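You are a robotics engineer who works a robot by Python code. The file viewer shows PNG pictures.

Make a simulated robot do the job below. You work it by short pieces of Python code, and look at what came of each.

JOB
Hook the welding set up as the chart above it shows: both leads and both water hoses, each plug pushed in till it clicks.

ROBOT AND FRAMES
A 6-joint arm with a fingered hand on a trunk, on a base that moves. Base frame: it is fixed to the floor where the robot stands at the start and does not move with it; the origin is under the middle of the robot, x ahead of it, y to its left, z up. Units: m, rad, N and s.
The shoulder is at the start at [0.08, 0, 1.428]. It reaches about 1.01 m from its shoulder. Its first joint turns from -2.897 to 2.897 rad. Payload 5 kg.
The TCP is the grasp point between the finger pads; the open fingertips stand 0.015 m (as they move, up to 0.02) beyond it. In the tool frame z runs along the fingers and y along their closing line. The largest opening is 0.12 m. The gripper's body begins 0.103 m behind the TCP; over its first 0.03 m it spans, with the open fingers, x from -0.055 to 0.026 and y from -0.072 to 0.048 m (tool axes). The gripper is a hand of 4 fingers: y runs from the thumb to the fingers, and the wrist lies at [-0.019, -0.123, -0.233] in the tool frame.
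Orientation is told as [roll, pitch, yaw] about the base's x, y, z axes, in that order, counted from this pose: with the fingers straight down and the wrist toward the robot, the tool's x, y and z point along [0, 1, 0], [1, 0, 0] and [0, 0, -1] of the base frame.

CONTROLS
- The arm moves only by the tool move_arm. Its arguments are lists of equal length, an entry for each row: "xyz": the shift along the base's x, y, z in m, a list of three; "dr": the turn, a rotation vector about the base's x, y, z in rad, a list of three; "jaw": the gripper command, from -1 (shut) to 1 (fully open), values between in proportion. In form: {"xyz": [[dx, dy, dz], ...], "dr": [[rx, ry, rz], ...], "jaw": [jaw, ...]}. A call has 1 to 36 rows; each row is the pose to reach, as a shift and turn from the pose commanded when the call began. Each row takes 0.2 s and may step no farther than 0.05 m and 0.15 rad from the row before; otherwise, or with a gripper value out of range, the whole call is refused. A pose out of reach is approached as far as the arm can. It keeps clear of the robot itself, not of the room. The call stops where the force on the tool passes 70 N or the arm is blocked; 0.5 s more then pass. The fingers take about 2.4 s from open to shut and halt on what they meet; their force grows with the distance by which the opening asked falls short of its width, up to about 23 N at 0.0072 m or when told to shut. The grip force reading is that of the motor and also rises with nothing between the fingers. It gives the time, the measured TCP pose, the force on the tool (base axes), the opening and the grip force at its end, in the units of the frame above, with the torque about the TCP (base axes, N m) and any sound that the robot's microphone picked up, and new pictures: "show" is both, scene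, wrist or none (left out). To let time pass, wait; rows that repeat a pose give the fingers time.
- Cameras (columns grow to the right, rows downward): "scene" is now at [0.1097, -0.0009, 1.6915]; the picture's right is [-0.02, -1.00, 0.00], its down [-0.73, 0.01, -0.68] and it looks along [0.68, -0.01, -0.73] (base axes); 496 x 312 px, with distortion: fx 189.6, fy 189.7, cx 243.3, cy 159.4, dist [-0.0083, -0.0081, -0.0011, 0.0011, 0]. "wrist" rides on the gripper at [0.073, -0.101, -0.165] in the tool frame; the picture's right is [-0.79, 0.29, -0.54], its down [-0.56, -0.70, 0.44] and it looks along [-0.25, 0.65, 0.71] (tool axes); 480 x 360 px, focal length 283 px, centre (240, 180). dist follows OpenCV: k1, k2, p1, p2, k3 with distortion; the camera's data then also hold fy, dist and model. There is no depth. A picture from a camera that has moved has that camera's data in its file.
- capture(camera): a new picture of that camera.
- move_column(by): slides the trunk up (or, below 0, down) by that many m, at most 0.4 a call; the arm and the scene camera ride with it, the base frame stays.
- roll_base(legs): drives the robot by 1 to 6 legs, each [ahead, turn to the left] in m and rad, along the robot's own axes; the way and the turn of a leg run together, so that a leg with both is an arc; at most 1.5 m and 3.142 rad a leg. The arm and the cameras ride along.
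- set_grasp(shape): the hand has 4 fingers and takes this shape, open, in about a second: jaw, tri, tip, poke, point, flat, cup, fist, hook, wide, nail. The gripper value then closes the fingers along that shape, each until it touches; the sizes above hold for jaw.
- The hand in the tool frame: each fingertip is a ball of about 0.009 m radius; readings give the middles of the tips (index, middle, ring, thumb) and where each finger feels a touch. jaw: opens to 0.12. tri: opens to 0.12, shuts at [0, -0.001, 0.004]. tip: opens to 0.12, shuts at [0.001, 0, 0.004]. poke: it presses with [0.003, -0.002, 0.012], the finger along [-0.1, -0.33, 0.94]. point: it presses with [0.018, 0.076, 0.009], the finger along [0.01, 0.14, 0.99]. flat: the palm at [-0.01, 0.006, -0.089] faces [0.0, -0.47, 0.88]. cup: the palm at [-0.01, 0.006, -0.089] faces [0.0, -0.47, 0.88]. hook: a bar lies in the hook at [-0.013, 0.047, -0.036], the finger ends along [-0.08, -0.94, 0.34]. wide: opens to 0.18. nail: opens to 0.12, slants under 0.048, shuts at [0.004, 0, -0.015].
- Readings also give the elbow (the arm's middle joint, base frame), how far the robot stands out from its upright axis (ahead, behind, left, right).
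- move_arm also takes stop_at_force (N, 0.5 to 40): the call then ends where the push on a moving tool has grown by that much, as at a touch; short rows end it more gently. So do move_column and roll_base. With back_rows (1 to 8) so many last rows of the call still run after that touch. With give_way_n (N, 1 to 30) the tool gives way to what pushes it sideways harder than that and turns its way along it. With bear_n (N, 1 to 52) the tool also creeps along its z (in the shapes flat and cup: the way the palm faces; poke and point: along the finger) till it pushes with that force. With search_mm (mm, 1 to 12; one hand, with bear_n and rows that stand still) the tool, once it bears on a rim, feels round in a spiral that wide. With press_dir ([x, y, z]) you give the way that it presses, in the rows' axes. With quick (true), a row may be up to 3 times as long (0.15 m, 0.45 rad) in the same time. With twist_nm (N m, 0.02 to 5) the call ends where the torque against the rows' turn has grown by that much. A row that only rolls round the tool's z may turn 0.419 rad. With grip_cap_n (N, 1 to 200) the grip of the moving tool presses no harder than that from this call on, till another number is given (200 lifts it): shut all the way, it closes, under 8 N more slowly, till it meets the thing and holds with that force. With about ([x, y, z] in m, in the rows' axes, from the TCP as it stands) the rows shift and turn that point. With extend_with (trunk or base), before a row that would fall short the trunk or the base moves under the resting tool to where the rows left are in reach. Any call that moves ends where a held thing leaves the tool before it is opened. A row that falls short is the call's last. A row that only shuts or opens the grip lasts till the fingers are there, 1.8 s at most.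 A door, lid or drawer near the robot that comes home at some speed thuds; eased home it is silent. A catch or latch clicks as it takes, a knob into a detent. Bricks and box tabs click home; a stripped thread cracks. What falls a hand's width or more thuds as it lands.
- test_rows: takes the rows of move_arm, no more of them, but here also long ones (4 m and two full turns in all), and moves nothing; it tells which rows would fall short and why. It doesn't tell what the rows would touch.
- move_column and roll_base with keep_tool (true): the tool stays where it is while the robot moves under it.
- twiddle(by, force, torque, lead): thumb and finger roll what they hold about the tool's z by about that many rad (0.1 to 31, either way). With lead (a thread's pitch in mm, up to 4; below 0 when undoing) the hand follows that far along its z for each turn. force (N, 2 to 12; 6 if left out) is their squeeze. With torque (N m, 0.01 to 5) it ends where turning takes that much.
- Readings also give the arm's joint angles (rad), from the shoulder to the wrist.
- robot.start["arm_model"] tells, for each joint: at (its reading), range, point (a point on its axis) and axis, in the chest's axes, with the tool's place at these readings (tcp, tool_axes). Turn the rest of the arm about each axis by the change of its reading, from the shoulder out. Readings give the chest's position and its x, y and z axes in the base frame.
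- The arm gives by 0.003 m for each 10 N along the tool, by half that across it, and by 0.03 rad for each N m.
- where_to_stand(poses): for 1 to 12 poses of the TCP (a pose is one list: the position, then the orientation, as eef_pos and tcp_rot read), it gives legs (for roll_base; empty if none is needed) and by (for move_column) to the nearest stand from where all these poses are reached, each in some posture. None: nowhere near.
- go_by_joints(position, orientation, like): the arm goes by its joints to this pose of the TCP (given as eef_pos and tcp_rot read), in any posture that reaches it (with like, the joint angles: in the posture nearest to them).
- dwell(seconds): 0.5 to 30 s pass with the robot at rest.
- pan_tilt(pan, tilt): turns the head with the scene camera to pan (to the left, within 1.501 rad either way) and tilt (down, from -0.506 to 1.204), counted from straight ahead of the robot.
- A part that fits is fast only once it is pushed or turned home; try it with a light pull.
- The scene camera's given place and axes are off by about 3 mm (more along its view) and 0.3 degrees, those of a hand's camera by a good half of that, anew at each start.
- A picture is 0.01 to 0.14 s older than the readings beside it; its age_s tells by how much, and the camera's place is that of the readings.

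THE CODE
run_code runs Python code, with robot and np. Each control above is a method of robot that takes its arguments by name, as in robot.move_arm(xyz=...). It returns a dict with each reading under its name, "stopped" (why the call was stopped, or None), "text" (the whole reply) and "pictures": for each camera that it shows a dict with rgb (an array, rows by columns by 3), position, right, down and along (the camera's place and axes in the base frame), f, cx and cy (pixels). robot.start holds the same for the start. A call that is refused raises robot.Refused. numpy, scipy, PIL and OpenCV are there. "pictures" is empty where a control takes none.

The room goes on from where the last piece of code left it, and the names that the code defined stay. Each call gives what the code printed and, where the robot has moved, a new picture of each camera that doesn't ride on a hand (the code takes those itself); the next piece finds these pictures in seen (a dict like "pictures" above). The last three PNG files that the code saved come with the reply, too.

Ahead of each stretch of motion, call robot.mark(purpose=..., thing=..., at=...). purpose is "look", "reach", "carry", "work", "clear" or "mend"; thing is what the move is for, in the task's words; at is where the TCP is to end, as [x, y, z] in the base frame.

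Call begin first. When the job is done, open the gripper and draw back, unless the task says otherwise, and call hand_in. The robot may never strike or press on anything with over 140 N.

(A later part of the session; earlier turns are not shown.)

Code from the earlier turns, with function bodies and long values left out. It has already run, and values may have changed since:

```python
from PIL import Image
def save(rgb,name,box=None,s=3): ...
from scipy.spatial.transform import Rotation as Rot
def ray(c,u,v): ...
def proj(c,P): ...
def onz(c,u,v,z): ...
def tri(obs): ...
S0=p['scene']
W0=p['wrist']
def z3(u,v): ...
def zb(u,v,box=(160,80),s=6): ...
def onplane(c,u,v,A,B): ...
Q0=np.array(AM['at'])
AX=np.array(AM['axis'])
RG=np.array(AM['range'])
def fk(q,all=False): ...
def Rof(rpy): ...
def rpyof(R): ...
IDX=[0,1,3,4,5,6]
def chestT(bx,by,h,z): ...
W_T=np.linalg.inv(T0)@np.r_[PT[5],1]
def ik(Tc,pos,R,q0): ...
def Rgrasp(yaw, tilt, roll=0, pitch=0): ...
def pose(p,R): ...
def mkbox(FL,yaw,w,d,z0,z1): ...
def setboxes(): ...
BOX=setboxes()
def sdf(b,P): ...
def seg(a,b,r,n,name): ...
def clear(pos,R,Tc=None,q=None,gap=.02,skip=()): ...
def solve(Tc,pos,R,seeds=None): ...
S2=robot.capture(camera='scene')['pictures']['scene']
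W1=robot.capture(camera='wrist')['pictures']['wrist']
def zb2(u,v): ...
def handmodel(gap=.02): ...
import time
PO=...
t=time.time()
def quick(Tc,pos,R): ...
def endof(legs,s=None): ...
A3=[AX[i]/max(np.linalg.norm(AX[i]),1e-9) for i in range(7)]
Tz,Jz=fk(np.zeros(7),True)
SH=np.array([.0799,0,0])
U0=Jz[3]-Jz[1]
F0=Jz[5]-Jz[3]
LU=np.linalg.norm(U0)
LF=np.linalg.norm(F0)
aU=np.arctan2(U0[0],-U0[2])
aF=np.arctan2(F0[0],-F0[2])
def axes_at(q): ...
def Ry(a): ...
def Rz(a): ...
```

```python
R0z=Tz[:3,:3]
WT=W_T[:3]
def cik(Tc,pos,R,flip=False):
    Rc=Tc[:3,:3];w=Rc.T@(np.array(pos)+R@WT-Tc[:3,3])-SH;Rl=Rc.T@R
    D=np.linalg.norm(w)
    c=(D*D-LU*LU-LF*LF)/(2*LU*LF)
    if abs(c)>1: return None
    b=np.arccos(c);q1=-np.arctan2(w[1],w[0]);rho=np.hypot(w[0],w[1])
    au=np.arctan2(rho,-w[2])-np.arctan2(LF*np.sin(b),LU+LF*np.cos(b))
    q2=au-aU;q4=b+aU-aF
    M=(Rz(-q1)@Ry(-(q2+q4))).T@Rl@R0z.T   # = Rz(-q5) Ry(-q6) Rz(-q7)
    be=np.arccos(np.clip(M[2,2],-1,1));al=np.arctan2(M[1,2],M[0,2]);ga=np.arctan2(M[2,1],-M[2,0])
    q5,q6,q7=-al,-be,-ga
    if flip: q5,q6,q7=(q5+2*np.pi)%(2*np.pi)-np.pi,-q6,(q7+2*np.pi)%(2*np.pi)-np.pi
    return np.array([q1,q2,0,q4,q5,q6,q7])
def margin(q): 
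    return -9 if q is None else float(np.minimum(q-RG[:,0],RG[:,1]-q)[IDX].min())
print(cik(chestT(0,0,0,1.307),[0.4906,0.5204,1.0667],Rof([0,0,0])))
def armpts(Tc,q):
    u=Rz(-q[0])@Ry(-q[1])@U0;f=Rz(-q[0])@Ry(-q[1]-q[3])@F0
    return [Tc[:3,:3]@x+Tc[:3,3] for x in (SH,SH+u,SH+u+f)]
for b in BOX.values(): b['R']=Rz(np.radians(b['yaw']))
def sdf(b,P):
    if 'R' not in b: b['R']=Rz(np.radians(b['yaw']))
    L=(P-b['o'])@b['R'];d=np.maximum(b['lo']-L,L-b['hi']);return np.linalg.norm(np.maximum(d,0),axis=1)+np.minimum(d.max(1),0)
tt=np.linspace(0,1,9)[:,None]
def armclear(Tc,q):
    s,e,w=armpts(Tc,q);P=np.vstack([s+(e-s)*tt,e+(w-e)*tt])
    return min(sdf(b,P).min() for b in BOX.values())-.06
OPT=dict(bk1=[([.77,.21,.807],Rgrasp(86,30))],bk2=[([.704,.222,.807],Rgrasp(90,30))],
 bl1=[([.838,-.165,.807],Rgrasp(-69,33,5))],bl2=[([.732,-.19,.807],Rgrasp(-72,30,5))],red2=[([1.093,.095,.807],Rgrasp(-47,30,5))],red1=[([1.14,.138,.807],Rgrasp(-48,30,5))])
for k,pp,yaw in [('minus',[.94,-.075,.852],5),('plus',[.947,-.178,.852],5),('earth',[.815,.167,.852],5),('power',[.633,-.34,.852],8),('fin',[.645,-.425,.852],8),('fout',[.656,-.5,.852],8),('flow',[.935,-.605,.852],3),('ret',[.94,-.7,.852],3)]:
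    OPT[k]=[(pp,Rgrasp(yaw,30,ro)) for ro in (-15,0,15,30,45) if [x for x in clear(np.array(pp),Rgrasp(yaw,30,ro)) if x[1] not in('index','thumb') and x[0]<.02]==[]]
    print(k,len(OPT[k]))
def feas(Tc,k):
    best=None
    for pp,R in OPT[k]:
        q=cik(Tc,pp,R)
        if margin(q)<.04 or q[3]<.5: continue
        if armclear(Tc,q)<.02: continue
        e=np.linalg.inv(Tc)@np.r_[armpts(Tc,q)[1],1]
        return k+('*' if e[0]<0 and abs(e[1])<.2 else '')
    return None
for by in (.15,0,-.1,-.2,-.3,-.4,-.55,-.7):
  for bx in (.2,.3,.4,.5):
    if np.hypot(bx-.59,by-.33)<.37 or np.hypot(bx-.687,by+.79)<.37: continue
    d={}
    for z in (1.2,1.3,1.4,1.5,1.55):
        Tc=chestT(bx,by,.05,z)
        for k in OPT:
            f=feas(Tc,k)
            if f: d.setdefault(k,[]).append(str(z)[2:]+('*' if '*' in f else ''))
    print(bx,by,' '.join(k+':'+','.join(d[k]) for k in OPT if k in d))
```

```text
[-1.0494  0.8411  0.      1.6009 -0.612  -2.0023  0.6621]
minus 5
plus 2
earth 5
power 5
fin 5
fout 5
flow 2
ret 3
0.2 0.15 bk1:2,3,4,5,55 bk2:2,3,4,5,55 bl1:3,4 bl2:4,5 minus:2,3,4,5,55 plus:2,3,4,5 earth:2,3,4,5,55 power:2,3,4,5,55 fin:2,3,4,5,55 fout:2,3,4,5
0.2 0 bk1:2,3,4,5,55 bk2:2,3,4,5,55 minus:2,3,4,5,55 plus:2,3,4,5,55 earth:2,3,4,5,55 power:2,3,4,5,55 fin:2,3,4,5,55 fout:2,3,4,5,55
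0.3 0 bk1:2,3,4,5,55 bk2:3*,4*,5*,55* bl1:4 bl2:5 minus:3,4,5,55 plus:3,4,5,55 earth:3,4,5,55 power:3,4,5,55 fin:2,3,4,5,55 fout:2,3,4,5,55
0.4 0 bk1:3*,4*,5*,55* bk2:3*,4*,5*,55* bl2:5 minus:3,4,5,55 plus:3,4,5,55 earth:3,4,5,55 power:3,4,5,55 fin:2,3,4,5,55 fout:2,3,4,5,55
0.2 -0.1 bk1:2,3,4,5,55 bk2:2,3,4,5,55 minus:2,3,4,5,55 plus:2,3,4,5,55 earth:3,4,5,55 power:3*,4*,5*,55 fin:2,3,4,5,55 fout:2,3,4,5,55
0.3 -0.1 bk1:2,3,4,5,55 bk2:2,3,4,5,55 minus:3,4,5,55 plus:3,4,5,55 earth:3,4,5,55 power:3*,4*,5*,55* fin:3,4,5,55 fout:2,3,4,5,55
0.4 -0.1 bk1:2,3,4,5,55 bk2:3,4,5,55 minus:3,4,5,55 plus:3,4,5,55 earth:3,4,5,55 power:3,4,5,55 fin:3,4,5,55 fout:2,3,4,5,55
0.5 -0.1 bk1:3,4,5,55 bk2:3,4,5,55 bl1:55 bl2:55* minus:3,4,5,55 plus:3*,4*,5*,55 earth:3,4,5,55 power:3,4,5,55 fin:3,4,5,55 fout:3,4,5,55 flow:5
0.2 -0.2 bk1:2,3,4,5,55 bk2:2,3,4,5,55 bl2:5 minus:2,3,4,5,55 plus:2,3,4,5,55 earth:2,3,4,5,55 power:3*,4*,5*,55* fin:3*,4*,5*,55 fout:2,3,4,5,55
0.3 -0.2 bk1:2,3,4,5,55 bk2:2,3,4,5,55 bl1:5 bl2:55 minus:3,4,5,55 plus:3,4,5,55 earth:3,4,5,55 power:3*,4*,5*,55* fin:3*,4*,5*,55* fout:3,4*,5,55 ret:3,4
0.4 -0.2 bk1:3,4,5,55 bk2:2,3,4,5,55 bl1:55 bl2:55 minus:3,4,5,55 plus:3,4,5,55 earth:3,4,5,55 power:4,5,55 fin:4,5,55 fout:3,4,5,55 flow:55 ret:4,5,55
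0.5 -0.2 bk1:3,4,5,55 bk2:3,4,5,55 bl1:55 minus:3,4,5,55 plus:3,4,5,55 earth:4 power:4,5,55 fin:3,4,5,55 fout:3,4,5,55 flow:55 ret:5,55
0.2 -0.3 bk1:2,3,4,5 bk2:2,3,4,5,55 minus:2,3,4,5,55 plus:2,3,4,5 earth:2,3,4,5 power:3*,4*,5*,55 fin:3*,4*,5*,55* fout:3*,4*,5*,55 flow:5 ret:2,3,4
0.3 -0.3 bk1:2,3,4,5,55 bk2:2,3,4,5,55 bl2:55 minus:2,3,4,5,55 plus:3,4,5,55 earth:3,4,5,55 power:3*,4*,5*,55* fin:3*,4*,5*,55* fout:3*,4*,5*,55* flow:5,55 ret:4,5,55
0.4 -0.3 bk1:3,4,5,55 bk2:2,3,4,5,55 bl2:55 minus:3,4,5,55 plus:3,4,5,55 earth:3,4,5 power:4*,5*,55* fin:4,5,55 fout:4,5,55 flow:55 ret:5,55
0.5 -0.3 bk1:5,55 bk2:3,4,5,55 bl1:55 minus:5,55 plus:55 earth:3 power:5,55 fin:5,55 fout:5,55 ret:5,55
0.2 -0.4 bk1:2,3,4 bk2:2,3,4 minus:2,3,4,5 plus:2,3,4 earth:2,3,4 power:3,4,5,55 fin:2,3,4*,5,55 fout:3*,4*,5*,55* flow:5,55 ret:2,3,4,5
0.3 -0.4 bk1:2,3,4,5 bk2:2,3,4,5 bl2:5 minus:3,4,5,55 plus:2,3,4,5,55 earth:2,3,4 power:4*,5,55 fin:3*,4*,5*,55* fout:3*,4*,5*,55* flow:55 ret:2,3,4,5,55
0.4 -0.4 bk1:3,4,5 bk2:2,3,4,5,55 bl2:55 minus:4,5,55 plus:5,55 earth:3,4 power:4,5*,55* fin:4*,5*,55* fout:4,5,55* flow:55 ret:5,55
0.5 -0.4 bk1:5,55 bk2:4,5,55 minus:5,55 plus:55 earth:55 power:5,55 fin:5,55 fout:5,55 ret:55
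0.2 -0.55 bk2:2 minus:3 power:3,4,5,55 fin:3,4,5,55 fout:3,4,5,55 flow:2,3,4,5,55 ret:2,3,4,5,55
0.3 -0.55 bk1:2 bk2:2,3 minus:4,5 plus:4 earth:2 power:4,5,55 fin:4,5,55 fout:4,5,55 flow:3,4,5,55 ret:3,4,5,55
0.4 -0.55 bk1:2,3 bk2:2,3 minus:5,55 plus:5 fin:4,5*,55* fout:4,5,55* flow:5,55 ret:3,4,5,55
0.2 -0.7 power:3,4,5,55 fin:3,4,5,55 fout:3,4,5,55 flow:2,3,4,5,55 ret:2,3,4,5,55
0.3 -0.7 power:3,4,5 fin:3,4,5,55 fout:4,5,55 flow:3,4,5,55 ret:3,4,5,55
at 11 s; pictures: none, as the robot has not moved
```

```python
from scipy.spatial.transform import Slerp
from scipy.interpolate import PchipInterpolator
ST={}
def upd(r):
    ST['r']=r;ST['p']=np.array(r['eef_pos']);ST['R']=Rof(r['tcp_rot'])
    T=np.eye(4);T[:3,:3]=np.array(r['chest axes']).T;T[:3,3]=r['chest position'];ST['Tc']=T;return r
upd(robot.capture(camera='wrist')) if 'eef_pos' in robot.capture(camera='wrist') else print('no readings in capture')
ST['jaw']=1.0
def J(gap): return float(np.clip(gap/.06-1,-1,1))
def path(wps,v=.04,w=.12,p0=None,R0=None,ease=True):
    # wps: list of (pos,R,jaw); smooth curve through them
    P=[ST['p'] if p0 is None else p0]+[np.array(x[0],float) for x in wps];Rs=[ST['R'] if R0 is None else R0]+[x[1] for x in wps];Js=[ST['jaw']]+[x[2] for x in wps]
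    s=[0]
    for i in range(1,len(P)): s.append(s[-1]+max(np.linalg.norm(P[i]-P[i-1])/v,Rot.from_matrix(Rs[i]@Rs[i-1].T).magnitude()/w,1e-3))
    s=np.array(s);fp=PchipInterpolator(s,np.array(P));fr=Slerp(s,Rot.from_matrix(np.array(Rs)))
    n=max(1,int(np.ceil(s[-1]+(1.5 if ease and s[-1]>2 else 0))))
    while True:
        wt=np.ones(n)
        if ease and n>3: wt[0]=wt[-1]=.4;wt[1]=wt[-2]=.85
        t=np.minimum(np.cumsum(wt)/wt.sum()*s[-1],s[-1])
        pp=fp(t);rr=fr(t).as_matrix()
        dp=np.linalg.norm(np.diff(np.vstack([P[0],pp]),axis=0),axis=1).max()
        al=[Rs[0]]+list(rr);da=max(Rot.from_matrix(al[i+1]@al[i].T).magnitude() for i in range(n))
        if dp<.048 and da<.14: break
        n+=1
    return [(pp[i],rr[i],float(np.interp(t[i],s,Js))) for i in range(n)]
def rows(pl,p0=None,R0=None):
    p0=ST['p'] if p0 is None else p0;R0=ST['R'] if R0 is None else R0
    return dict(xyz=[list(map(float,x[0]-p0)) for x in pl],dr=[list(map(float,Rot.from_matrix(x[1]@R0.T).as_rotvec())) for x in pl],jaw=[x[2] for x in pl])
def check(pl,Tc=None,gap=None,verbose=False):
    Tc=ST['Tc'] if Tc is None else Tc;worst=[];ms=[];qs=[]
    for pp,R,j in pl:
        q=cik(Tc,pp,R);ms.append(margin(q));qs.append(q)
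        c=clear(pp,R,Tc,q,gap=gap or max(.02,.06*(j+1)));worst.append(c[0])
        if verbose: print(pp,None if q is None else q.round(2),c)
    i=int(np.argmin(ms));k=int(np.argmin([x[0] for x in worst]))
    dq=max([np.abs(qs[a+1]-qs[a]).max() for a in range(len(qs)-1) if qs[a] is not None and qs[a+1] is not None] or [0])
    print('rows',len(pl),'joint margin %.2f at %d'%(ms[i],i),'clear',worst[k],'at',k,'max dq %.2f'%dq,'end q',None if qs[-1] is None else qs[-1].round(2))
def brief(r):
    print({k:r[k] for k in r if k in('stopped','time','eef_pos','force','torque','finger_gap','grasp_force') or k not in robot.start})
    print('tips',r['fingertips'][0],r['fingertips'][3],'q',r['joint angles'])
WP=[]
def go(pl,show='wrist',**kw):
    r=robot.move_arm(**rows(pl),show=show,**kw);upd(r);ST['jaw']=pl[-1][2];brief(r)
    print('err',ST['p']-pl[-1][0],np.degrees(Rot.from_matrix(ST['R']@pl[-1][1].T).as_rotvec()))
    if 'wrist' in r['pictures']:
        c=r['pictures']['wrist'];c['p']=ST['p'].copy();c['R']=ST['R'].copy();WP.append(c);save(c['rgb'],'w.png',None,3);print('WP',len(WP)-1)
    return r
print(robot.capture(camera='wrist').keys())
```

```text
no readings in capture
dict_keys(['stopped', 'text', 'taken', 'pictures'])
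at 13 s; pictures: none, as the robot has not moved
```

```python
upd(dict(robot.start,**{'eef_pos':[0.4906,0.5204,1.0667],'tcp_rot':[0.,0,0],'chest position':[0.0008,0.0003,1.307]}))
pl=path([([.64,.33,1.01],Rgrasp(88,15),J(.075)),([.755,.2,.90],Rgrasp(87,30),J(.05))])
check(pl)
print(robot.test_rows(**rows(pl))['text'])
```

```text
rows 13 joint margin 0.01 at 0 clear (0.043, 'index', 'earth') at 12 max dq 0.10 end q [-0.13  0.5   0.    1.55  0.3  -1.3   0.4 ]
every row is in reach
fingertips at the last pose, as now bent (base frame): [[0.823, 0.197, 0.898], [0.749, 0.162, 0.944], [0.743, 0.14, 0.941], [0.685, 0.204, 0.899]]
at 16 s; pictures: scene
```

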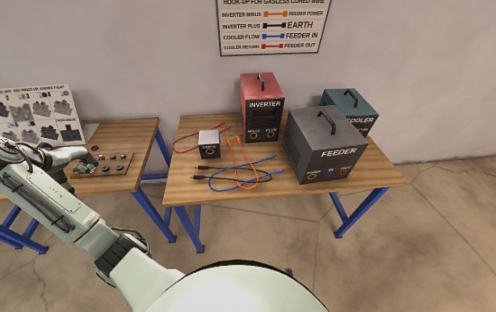

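```python
robot.mark(purpose='reach',thing='plug of the black lead',at=[.77,.21,.81])
r=go(pl)
```

```text
{'stopped': None, 'time': 18.8, 'eef_pos': [0.7555, 0.1998, 0.9009], 'force': [0.4, 0.0, 0.2], 'torque': [-0.03, 0.01, 0.02], 'finger_gap': 0.0495, 'grasp_force': 0.1, "joints allow a turn about the tool's z of": [1.92, -1.745]}
tips [-0.0005, 0.0317, 0.0055] [0.0007, -0.0359, 0.0031] q [-0.133, 0.504, 0.0, 1.546, 0.298, -1.297, 0.396]
err [ 0.0005 -0.0002  0.0009] [-0.0401 -0.1127  0.1352]
WP 0
at 19 s; pictures: scene, w.png
```

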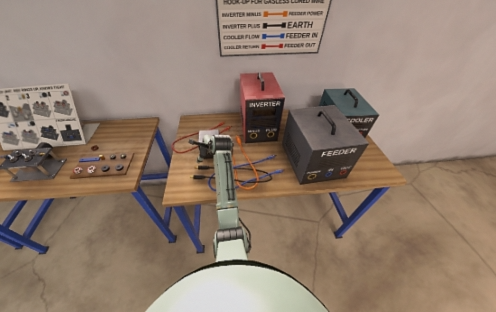

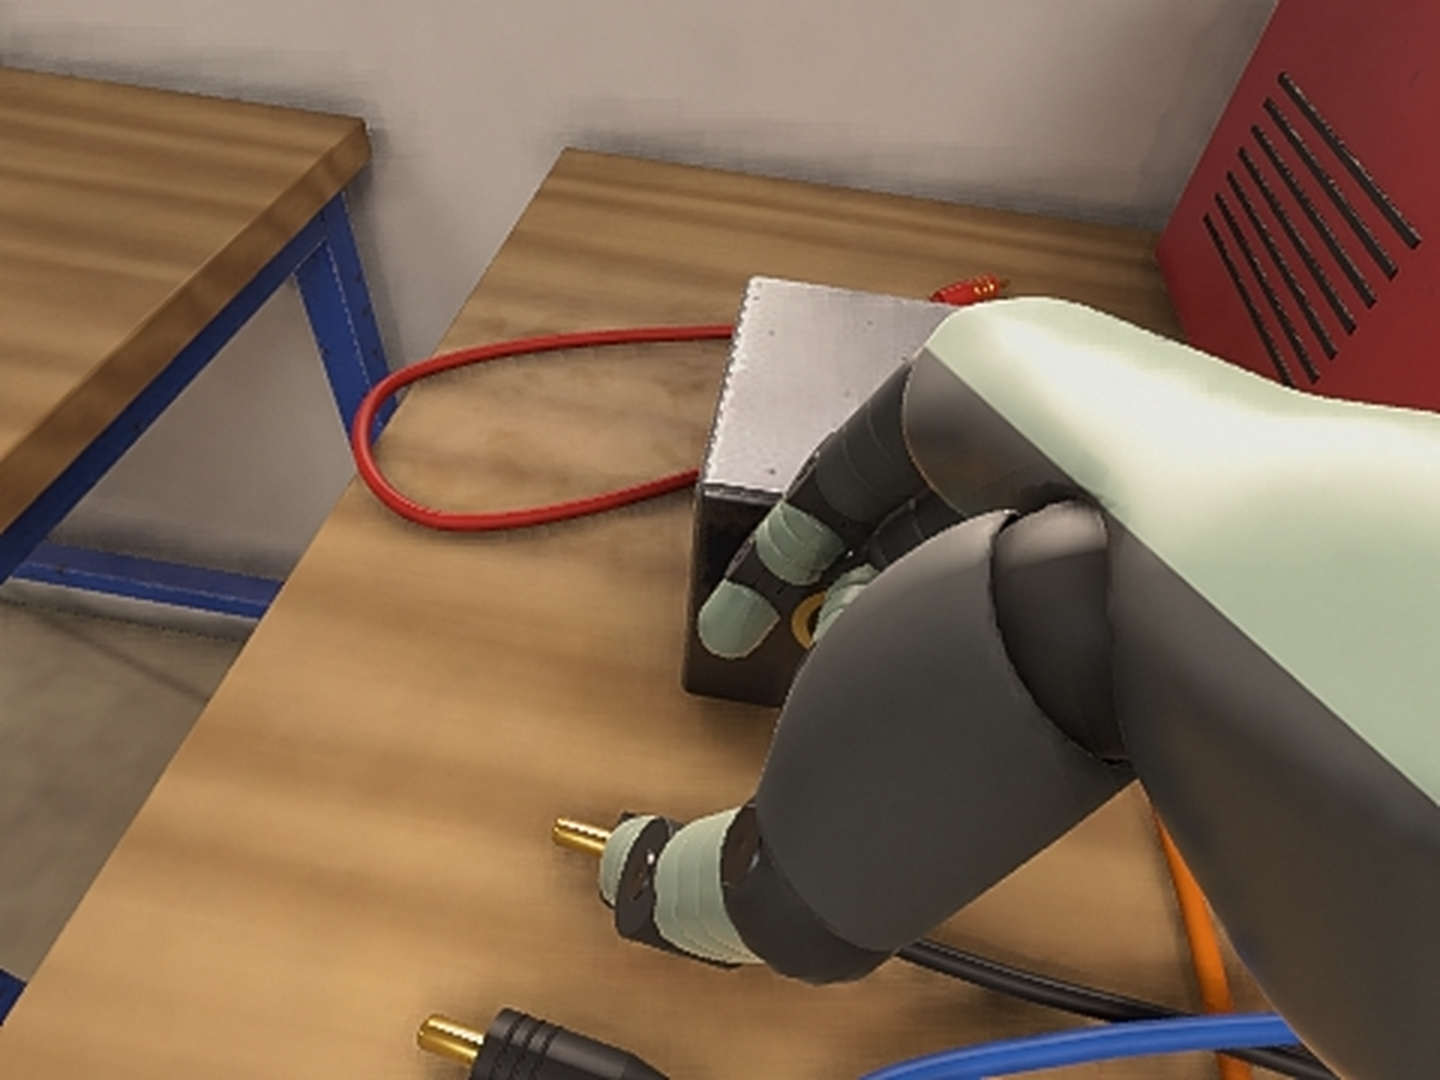

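```python
c=WP[0]
print('eFL',tri([(c,*z3(684,692)),(S0,*zb(270,555)),(S2,*zb2(249,594))]))
print('eTL',tri([(c,*z3(700,487)),(S0,*zb(256,482)),(S2,*zb2(229,510))]))
print('eBL',tri([(c,*z3(749,276)),(S0,*zb(259,404)),(S2,*zb2(234,424))]))
print('tBL',tri([(c,*z3(566,149)),(S0,*zb(150,298)),(S2,*zb2(126,336)),(W0,*z3(783,322)),(W1,*z3(851,250))]))
print('bk1tip',tri([(c,*z3(555,831)),(S0,*zb(235,604)),(S2,*zb2(207,644))]))
print('bk2tip',tri([(c,*z3(421,1032)),(S0,*zb(208,663)),(S2,*zb2(180,704))]))
for z in (.80,.805,.81,.815):
  print(z,[onz(c,*z3(*uv),z) for uv in [(555,831),(604,843),(421,1032),(484,1050),(905,950),(1100,1010)]])
save(c['rgb'],'a.png',(130,250,260,360),9)
```

```text
eFL (array([0.8071, 0.2147, 0.8307]), [0.0044, 0.0034, 0.0024])
eTL (array([0.8574, 0.2275, 0.8817]), [0.0054, 0.0032, 0.0029])
eBL (array([0.9568, 0.2349, 0.8984]), [0.0018, 0.003, 0.0035])
tBL (array([1.2575, 0.4279, 0.7911]), [0.006, 0.0051, 0.0071, 0.0077, 0.0031])
bk1tip (array([0.7456, 0.2392, 0.8363]), [0.0017, 0.0027, 0.0018])
bk2tip (array([0.6901, 0.2562, 0.824 ]), [0.001, 0.0012, 0.0016])
0.8 [array([0.7585, 0.2488, 0.8   ]), array([0.7591, 0.2319, 0.8   ]), array([0.6933, 0.2638, 0.8   ]), array([0.6936, 0.2448, 0.8   ]), array([0.7519, 0.1303, 0.8   ]), array([0.7504, 0.0702, 0.8   ])]
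0.805 [array([0.7567, 0.2477, 0.805 ]), array([0.7572, 0.2311, 0.805 ]), array([0.6926, 0.2624, 0.805 ]), array([0.6929, 0.2438, 0.805 ]), array([0.7502, 0.1314, 0.805 ]), array([0.7486, 0.0723, 0.805 ])]
0.81 [array([0.7548, 0.2466, 0.81  ]), array([0.7553, 0.2303, 0.81  ]), array([0.6919, 0.261 , 0.81  ]), array([0.6922, 0.2428, 0.81  ]), array([0.7484, 0.1324, 0.81  ]), array([0.7469, 0.0744, 0.81  ])]
0.815 [array([0.7529, 0.2455, 0.815 ]), array([0.7534, 0.2295, 0.815 ]), array([0.6912, 0.2597, 0.815 ]), array([0.6915, 0.2417, 0.815 ]), array([0.7467, 0.1334, 0.815 ]), array([0.7452, 0.0764, 0.815 ])]
at 19 s; pictures: a.png
```

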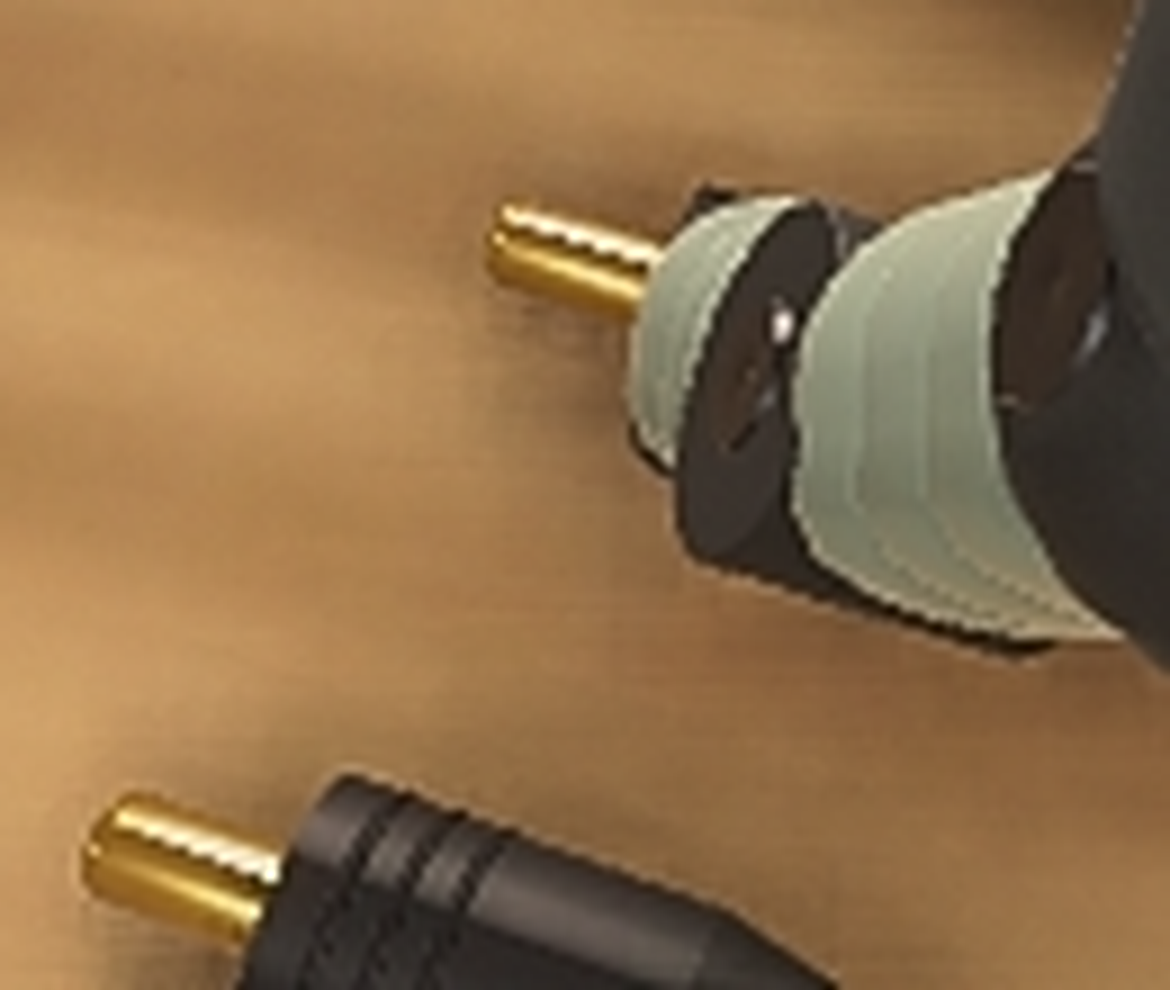

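```python
print('tBL',tri([(c,*z3(566,149)),(W0,*z3(783,322)),(W1,*z3(851,250))]))
print('LtBR',tri([(c,*z3(365,119)),(W0,*z3(677,242)),(W1,*z3(737,160))]))
print('LtBR',tri([(c,*z3(365,119)),(S0,*z3(493,394)),(S2,*z3(477,353))]))
print('cross',tri([(c,*z3(1216,1029)),(W1,*z3(1109,843))]))
print('foot',tri([(S0,*z3(608,766)),(S2,*z3(601,749)),(W0,*z3(376,976)),(W1,*z3(399,970))]))
print('invBL',tri([(c,*z3(1155,250)),]+[(S0,*zb(490,300))]))
print('invTBL',tri([(W1,*z3(1383,327)),(S0,*zb(485,78)),(S2,*zb2(481,83))]))
print('eFL',[onz(c,*z3(684,692),z) for z in (.79,.8,.81,.82)])
print('eFL',[onz(S2,*zb2(249,594),z) for z in (.79,.8,.81,.82)])
print('edge',[ (onz(c,*z3(566,149),z),onz(c,*z3(0,1030),z),onz(W1,*z3(851,250),z),onz(W1,*z3(722,790),z)) for z in (.79,.8,.81)])
```

```text
tBL (array([1.2426, 0.4296, 0.7952]), [0.0028, 0.003, 0.0002])
LtBR (array([1.2287, 0.581 , 0.7968]), [0.0021, 0.0018, 0.0005])
LtBR (array([1.2249, 0.5704, 0.8056]), [0.0063, 0.0024, 0.0042])
cross (array([0.7545, 0.0381, 0.8035]), [0.0018, 0.0018])
foot (array([ 0.603 ,  0.3367, -0.0158]), [0.002, 0.0093, 0.005, 0.0063])
invBL (array([ 1.2574, -0.0002,  0.7936]), [0.0051, 0.0051])
invTBL (array([ 1.2572, -0.0012,  1.0868]), [0.0049, 0.0019, 0.0031])
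eFL [array([0.8285, 0.2231, 0.79  ]), array([0.8224, 0.2219, 0.8   ]), array([0.8164, 0.2206, 0.81  ]), array([0.8103, 0.2194, 0.82  ])]
eFL [array([0.8446, 0.224 , 0.79  ]), array([0.8352, 0.2211, 0.8   ]), array([0.8258, 0.2182, 0.81  ]), array([0.8164, 0.2153, 0.82  ])]
edge [(array([1.2598, 0.4352, 0.79  ]), array([0.6651, 0.381 , 0.79  ]), array([1.2531, 0.4275, 0.79  ]), array([0.6242, 0.3763, 0.79  ])), (array([1.2388, 0.4267, 0.8   ]), array([0.6647, 0.3743, 0.8   ]), array([1.2335, 0.4313, 0.8   ]), array([0.6189, 0.3813, 0.8   ])), (array([1.2178, 0.4181, 0.81  ]), array([0.6644, 0.3676, 0.81  ]), array([1.214, 0.435, 0.81 ]), array([0.6135, 0.3862, 0.81  ]))]
at 19 s; pictures: none, as the robot has not moved
```

```python
ZT=.796
def za(u,v,box,s): return (u+.5)/s-.5+box[0],(v+.5)/s-.5+box[1]
for uv in [(700,187),(880,228),(700,562),(1040,652),(490,245),(645,280)]: print(onz(c,*za(*uv,(130,250),9),.81))
for uv in [(350,775),(720,905),(85,845),(265,905)]: print(onz(c,*za(*uv,(130,250),9),.81))
PIN=np.array([0,-.002,.0043])
def tcp_for(P,R): return np.array(P)-R@PIN
def dirv(yaw,pitch=0): a,b=np.radians([yaw,pitch]);return np.array([np.cos(a)*np.cos(b),np.sin(a)*np.cos(b),np.sin(b)])
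```

```text
[0.7668 0.2277 0.81  ]
[0.7676 0.2075 0.81  ]
[0.7298 0.2155 0.81  ]
[0.7305 0.1808 0.81  ]
[0.7545 0.2472 0.81  ]
[0.7553 0.2301 0.81  ]
[0.7033 0.2411 0.81  ]
[0.7019 0.2044 0.81  ]
[0.6918 0.2619 0.81  ]
[0.6915 0.2442 0.81  ]
at 19 s; pictures: none, as the robot has not moved
```

```python
Rg=Rgrasp(92,30);Pg=tcp_for([.7565,.205,.8085],Rg)
pl=path([(Pg+[0,0,.035],Rg,J(.046)),(Pg,Rg,J(.044))],v=.025)
check(pl)
r=go(pl)
save(WP[-1]['rgb'],'a.png',(140,170,300,310),7)
```

```text
rows 6 joint margin 0.73 at 0 clear (0.026, 'curl', 'table') at 5 max dq 0.06 end q [-0.12  0.48  0.    1.32  0.4  -1.09  0.21]
{'stopped': None, 'time': 20.4, 'eef_pos': [0.7576, 0.2028, 0.8164], 'force': [-1.2, -0.8, 8.0], 'torque': [-0.02, 0.19, 0.1], 'finger_gap': 0.0449, 'grasp_force': 0.1, 'touch': [[-0.0072, 0.0332, 0.0144], None, None, [-0.0065, -0.0357, 0.0131]], "joints allow a turn about the tool's z of": [1.745, -1.047]}
tips [0.0002, 0.0309, 0.0045] [0.0009, -0.0333, 0.004] q [-0.115, 0.487, 0.0, 1.318, 0.403, -1.1, 0.209]
err [-0.001  -0.0001  0.0042] [0.1355 0.0621 0.0053]
WP 1
at 20 s; pictures: scene, w.png, a.png
```

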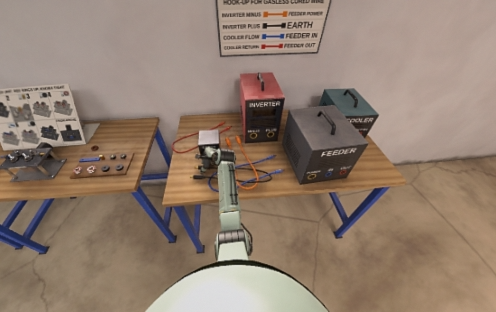

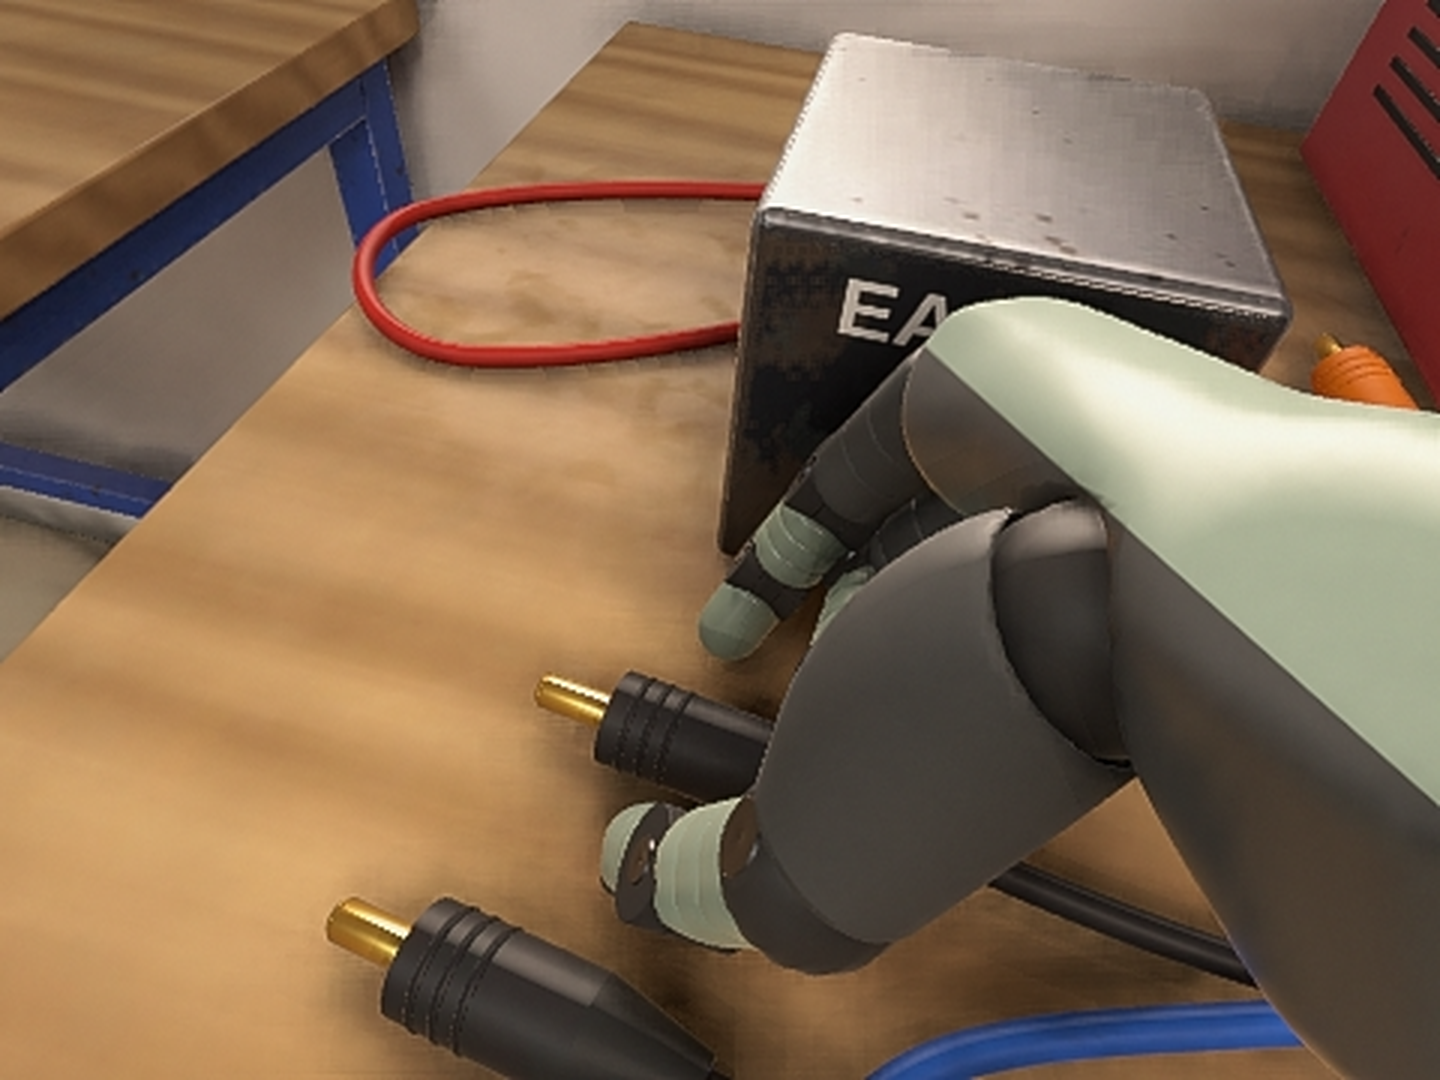

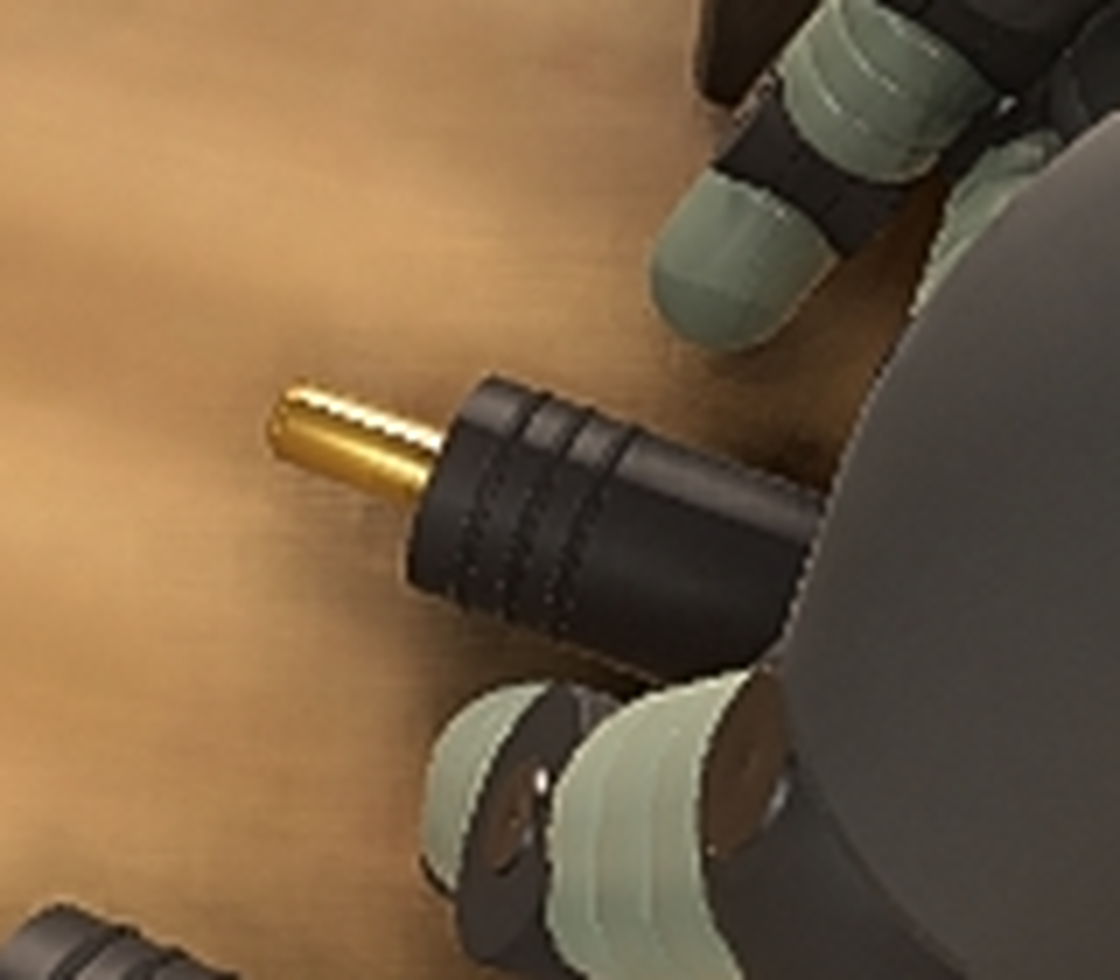

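```python
ZT=.801
c0,c1=WP[0],WP[1]
print(tri([(c0,*za(490,245,(130,250),9)),(c1,*za(273,420,(140,170),7))]))
print(tri([(c0,*z3(421,1032)),(c1,*z3(331,917))]))
print('eTL',tri([(c0,*z3(700,487)),(c1,*z3(758,210))]),'eBL',tri([(c0,*z3(749,276)),(c1,*z3(838,33))]),'eFL',tri([(c0,*z3(684,692)),(c1,*z3(720,553))]))
for uv in [(273,420),(432,470),(487,378),(820,492),(410,585),(650,678)]: print(onz(c1,*za(*uv,(140,170),7),.813))
print([onz(c1,*z3(*uv),.813) for uv in [(331,917),(407,950),(600,1000),(712,1065),(440,898),(383,1015)]])
print([onz(c1,*z3(*uv),.90) for uv in [(758,210),(838,33),(1203,88),(1290,300)]])
print(robot.start.keys()); print(r['text'])
```

```text
(array([0.757 , 0.2484, 0.8038]), [0.0003, 0.0003])
(array([0.6927, 0.2629, 0.8035]), [0.0001, 0.0001])
eTL (array([0.8247, 0.2217, 0.9075]), [0.0007, 0.0007]) eBL (array([0.9393, 0.2323, 0.908 ]), [0.0013, 0.0013]) eFL (array([0.8249, 0.2217, 0.7964]), [0.0007, 0.0007])
[0.7524 0.2449 0.813 ]
[0.7529 0.2272 0.813 ]
[0.7652 0.2262 0.813 ]
[0.765  0.1889 0.813 ]
[0.7404 0.2239 0.813 ]
[0.7396 0.1985 0.813 ]
[array([0.6909, 0.2587, 0.813 ]), array([0.6906, 0.2414, 0.813 ]), array([0.6951, 0.2026, 0.813 ]), array([0.6921, 0.1788, 0.813 ]), array([0.7014, 0.2407, 0.813 ]), array([0.6793, 0.2394, 0.813 ])]
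[array([0.8394, 0.2246, 0.9   ]), array([0.9662, 0.2359, 0.9   ]), array([0.9809, 0.1196, 0.9   ]), array([0.8542, 0.1071, 0.9   ])]
dict_keys(['stopped', 'text', 'time', 'eef_pos', 'tcp_rot', 'force', 'torque', 'finger_gap', 'grasp_force', 'shape', 'fingertips', 'joint angles', 'elbow', 'trunk travel left (down, up)', 'robot x, y, heading', 'stands out', 'chest position', 'chest axes', 'head pan, tilt', 'pictures', 'arm_model'])
time: 20.4
eef_pos: [0.7576, 0.2028, 0.8164]
tcp_rot: [0.526, 0.001, 0.035]
force: [-1.2, -0.8, 8.0]
torque: [-0.02, 0.19, 0.1]
finger_gap: 0.0449
grasp_force: 0.1
shape: tip
fingertips: [[0.0002, 0.0309, 0.0045], [-0.0108, -0.005, -0.0548], [-0.0331, -0.0078, -0.0653], [0.0009, -0.0333, 0.004]]
touch: [[-0.0072, 0.0332, 0.0144], -, -, [-0.0065, -0.0357, 0.0131]]
joint angles: [-0.115, 0.487, 0.0, 1.318, 0.403, -1.1, 0.209]
elbow: [0.3021, 0.027, 0.9671]
joints allow a turn about the tool's z of: [1.745, -1.047]
trunk travel left (down, up): [-0.587, 0.253]
robot x, y, heading: [0.0018, -0.0021, -0.004]
stands out: [0.819, 0.296, 0.338, 0.338]
chest position: [-0.001, 0.0003, 1.307]
chest axes: [[1.0, 0.0, 0.0009], [0.0, 1.0, 0.0003], [-0.0009, -0.0003, 1.0]]
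head pan, tilt: [-0.017, 0.822]
at 20 s; pictures: none, as the robot has not moved
```

```python
def cap(cam='wrist'):
    c=robot.capture(camera=cam)['pictures'][cam];c['p']=ST['p'].copy();c['R']=ST['R'].copy()
    if cam=='wrist': WP.append(c);print('WP',len(WP)-1)
    return c
from PIL import ImageDraw
def show(c,name,box=None,s=3,pts=(),lines=(),gain=1.0):
    rgb=c['rgb']
    if gain!=1: rgb=(255*(rgb/255.)**(1/gain)).astype(np.uint8)
    im=Image.fromarray(rgb);box=box or (0,0,im.width,im.height);im=im.crop(box);im=im.resize((int(im.width*s),int(im.height*s)),Image.LANCZOS);d=ImageDraw.Draw(im)
    f=lambda P:(np.atleast_2d(proj(c,P))-box[:2]+.5)*s-.5
    for P in pts:
        u,v=f(P)[0];d.line([u-5,v,u+5,v],fill=(0,255,255));d.line([u,v-5,u,v+5],fill=(0,255,255))
    for L in lines: d.line([tuple(x) for x in f(np.array(L))],fill=(0,255,0))
    im.save(name)
c2=cap();print(c1['age_s'],c2['age_s'],c1['position'],c2['position'],np.abs(c1['rgb'].astype(int)-c2['rgb']).mean())
T=lambda x:ST['p']+ST['R']@np.array(x)
print(ST['R'].T@(c2['position']-ST['p']),ST['R'].T@c2['right'],ST['R'].T@c2['down'],ST['R'].T@c2['along'])
show(c2,'a.png',(140,170,300,310),7,pts=[T(r['fingertips'][0]),T(r['fingertips'][3]),T(r['touch'][0]),T(r['touch'][3]),T([0,0,0])],gain=1.3)
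```

```text
WP 2
0.03 0.03 [0.6579 0.1795 0.994 ] [0.6579 0.1795 0.994 ] 2.773300540123457
[ 0.072  -0.1006 -0.1634] [-0.7893  0.2864 -0.5432] [-0.5594 -0.7002  0.4437] [-0.2533  0.654   0.7128]
at 20 s; pictures: a.png
```

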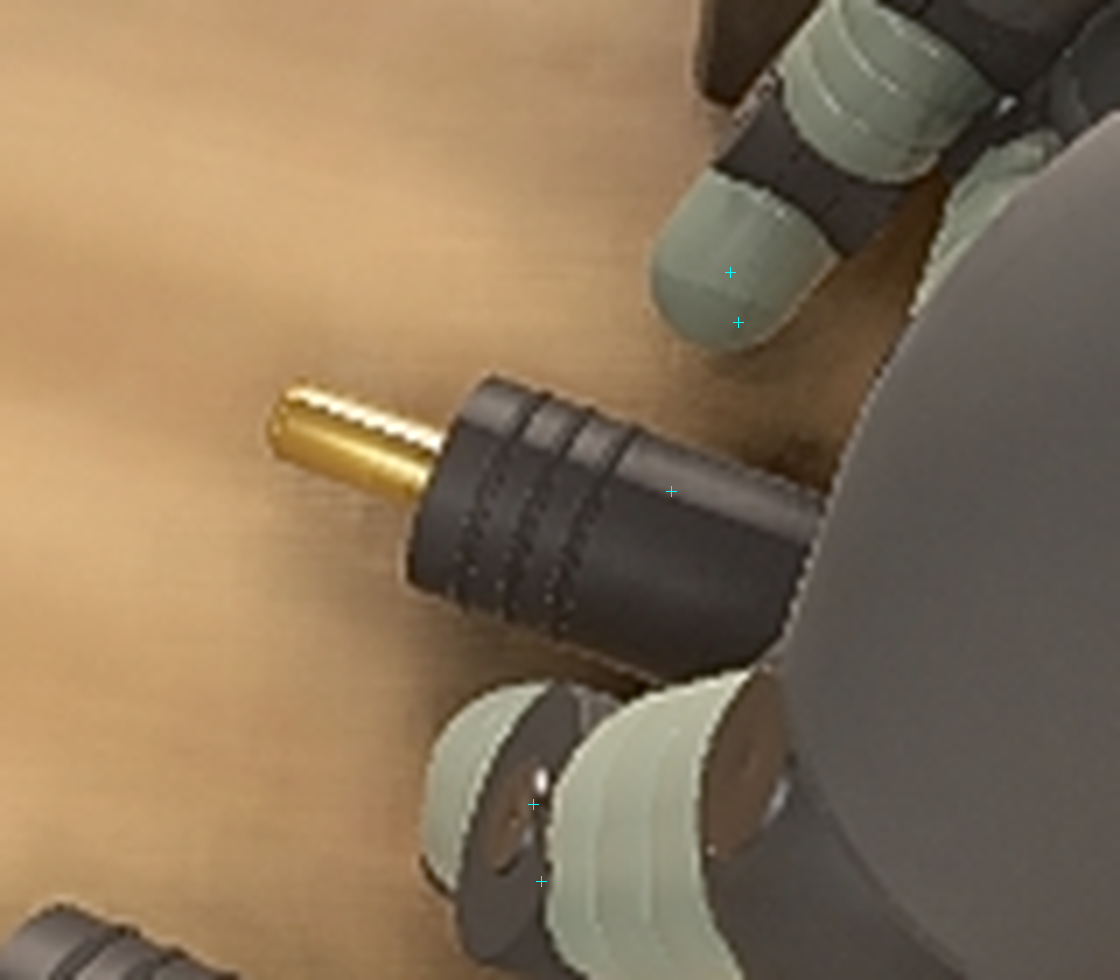

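```python
print(WP[0]['R'].T@(WP[0]['position']-WP[0]['p']))
ST['cp']=Pg.copy();ST['cR']=Rg.copy()
def go(pl,show='wrist',base='meas',**kw):
    p0,R0=(ST['p'],ST['R']) if base=='meas' else (ST['cp'],ST['cR'])
    r=robot.move_arm(**rows(pl,p0,R0),show=show,**kw);upd(r);ST['jaw']=pl[-1][2];brief(r)
    if r['stopped']: ST['cp'],ST['cR']=ST['p'].copy(),ST['R'].copy()
    else: ST['cp'],ST['cR']=np.array(pl[-1][0]),pl[-1][1]
    print('err',ST['p']-pl[-1][0],np.degrees(Rot.from_matrix(ST['R']@pl[-1][1].T).as_rotvec()))
    if 'wrist' in r['pictures']:
        c=r['pictures']['wrist'];c['p']=ST['p'].copy();c['R']=ST['R'].copy();WP.append(c);save(c['rgb'],'w.png',None,3);print('WP',len(WP)-1)
    return r
Rg=Rgrasp(91,30);Pg=np.array([.756,.2025,.817])
r=go([(Pg,Rg,J(.036)),(Pg,Rg,-1.0),(Pg,Rg,-1.0)],base='cmd')
show(WP[-1],'a.png',(140,170,300,310),7,gain=1.3)
```

```text
[ 0.0739 -0.1007 -0.1634]
{'stopped': 'stopped in row 2: the held thing left the tool; the commanded pose is now the measured one', 'time': 21.4, 'eef_pos': [0.7553, 0.2018, 0.8172], 'force': [-0.3, 0.1, 0.7], 'torque': [0.03, -0.01, -0.02], 'finger_gap': 0.0265, 'grasp_force': 23.4, 'touch': [[0.0021, 0.0106, 0.0038], None, None, [-0.0007, -0.0117, 0.003]], "joints allow a turn about the tool's z of": [1.745, -1.222], 'stopped in row 2': 'the held thing left the tool; the commanded pose is now the measured one'}
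tips [0.0025, 0.0168, 0.003] [-0.0002, -0.0183, 0.0016] q [-0.119, 0.471, 0.0, 1.349, 0.386, -1.105, 0.239]
err [-0.0007 -0.0007  0.0002] [ 0.1376  0.0023 -0.0833]
WP 3
at 21 s; pictures: scene, w.png, a.png
```

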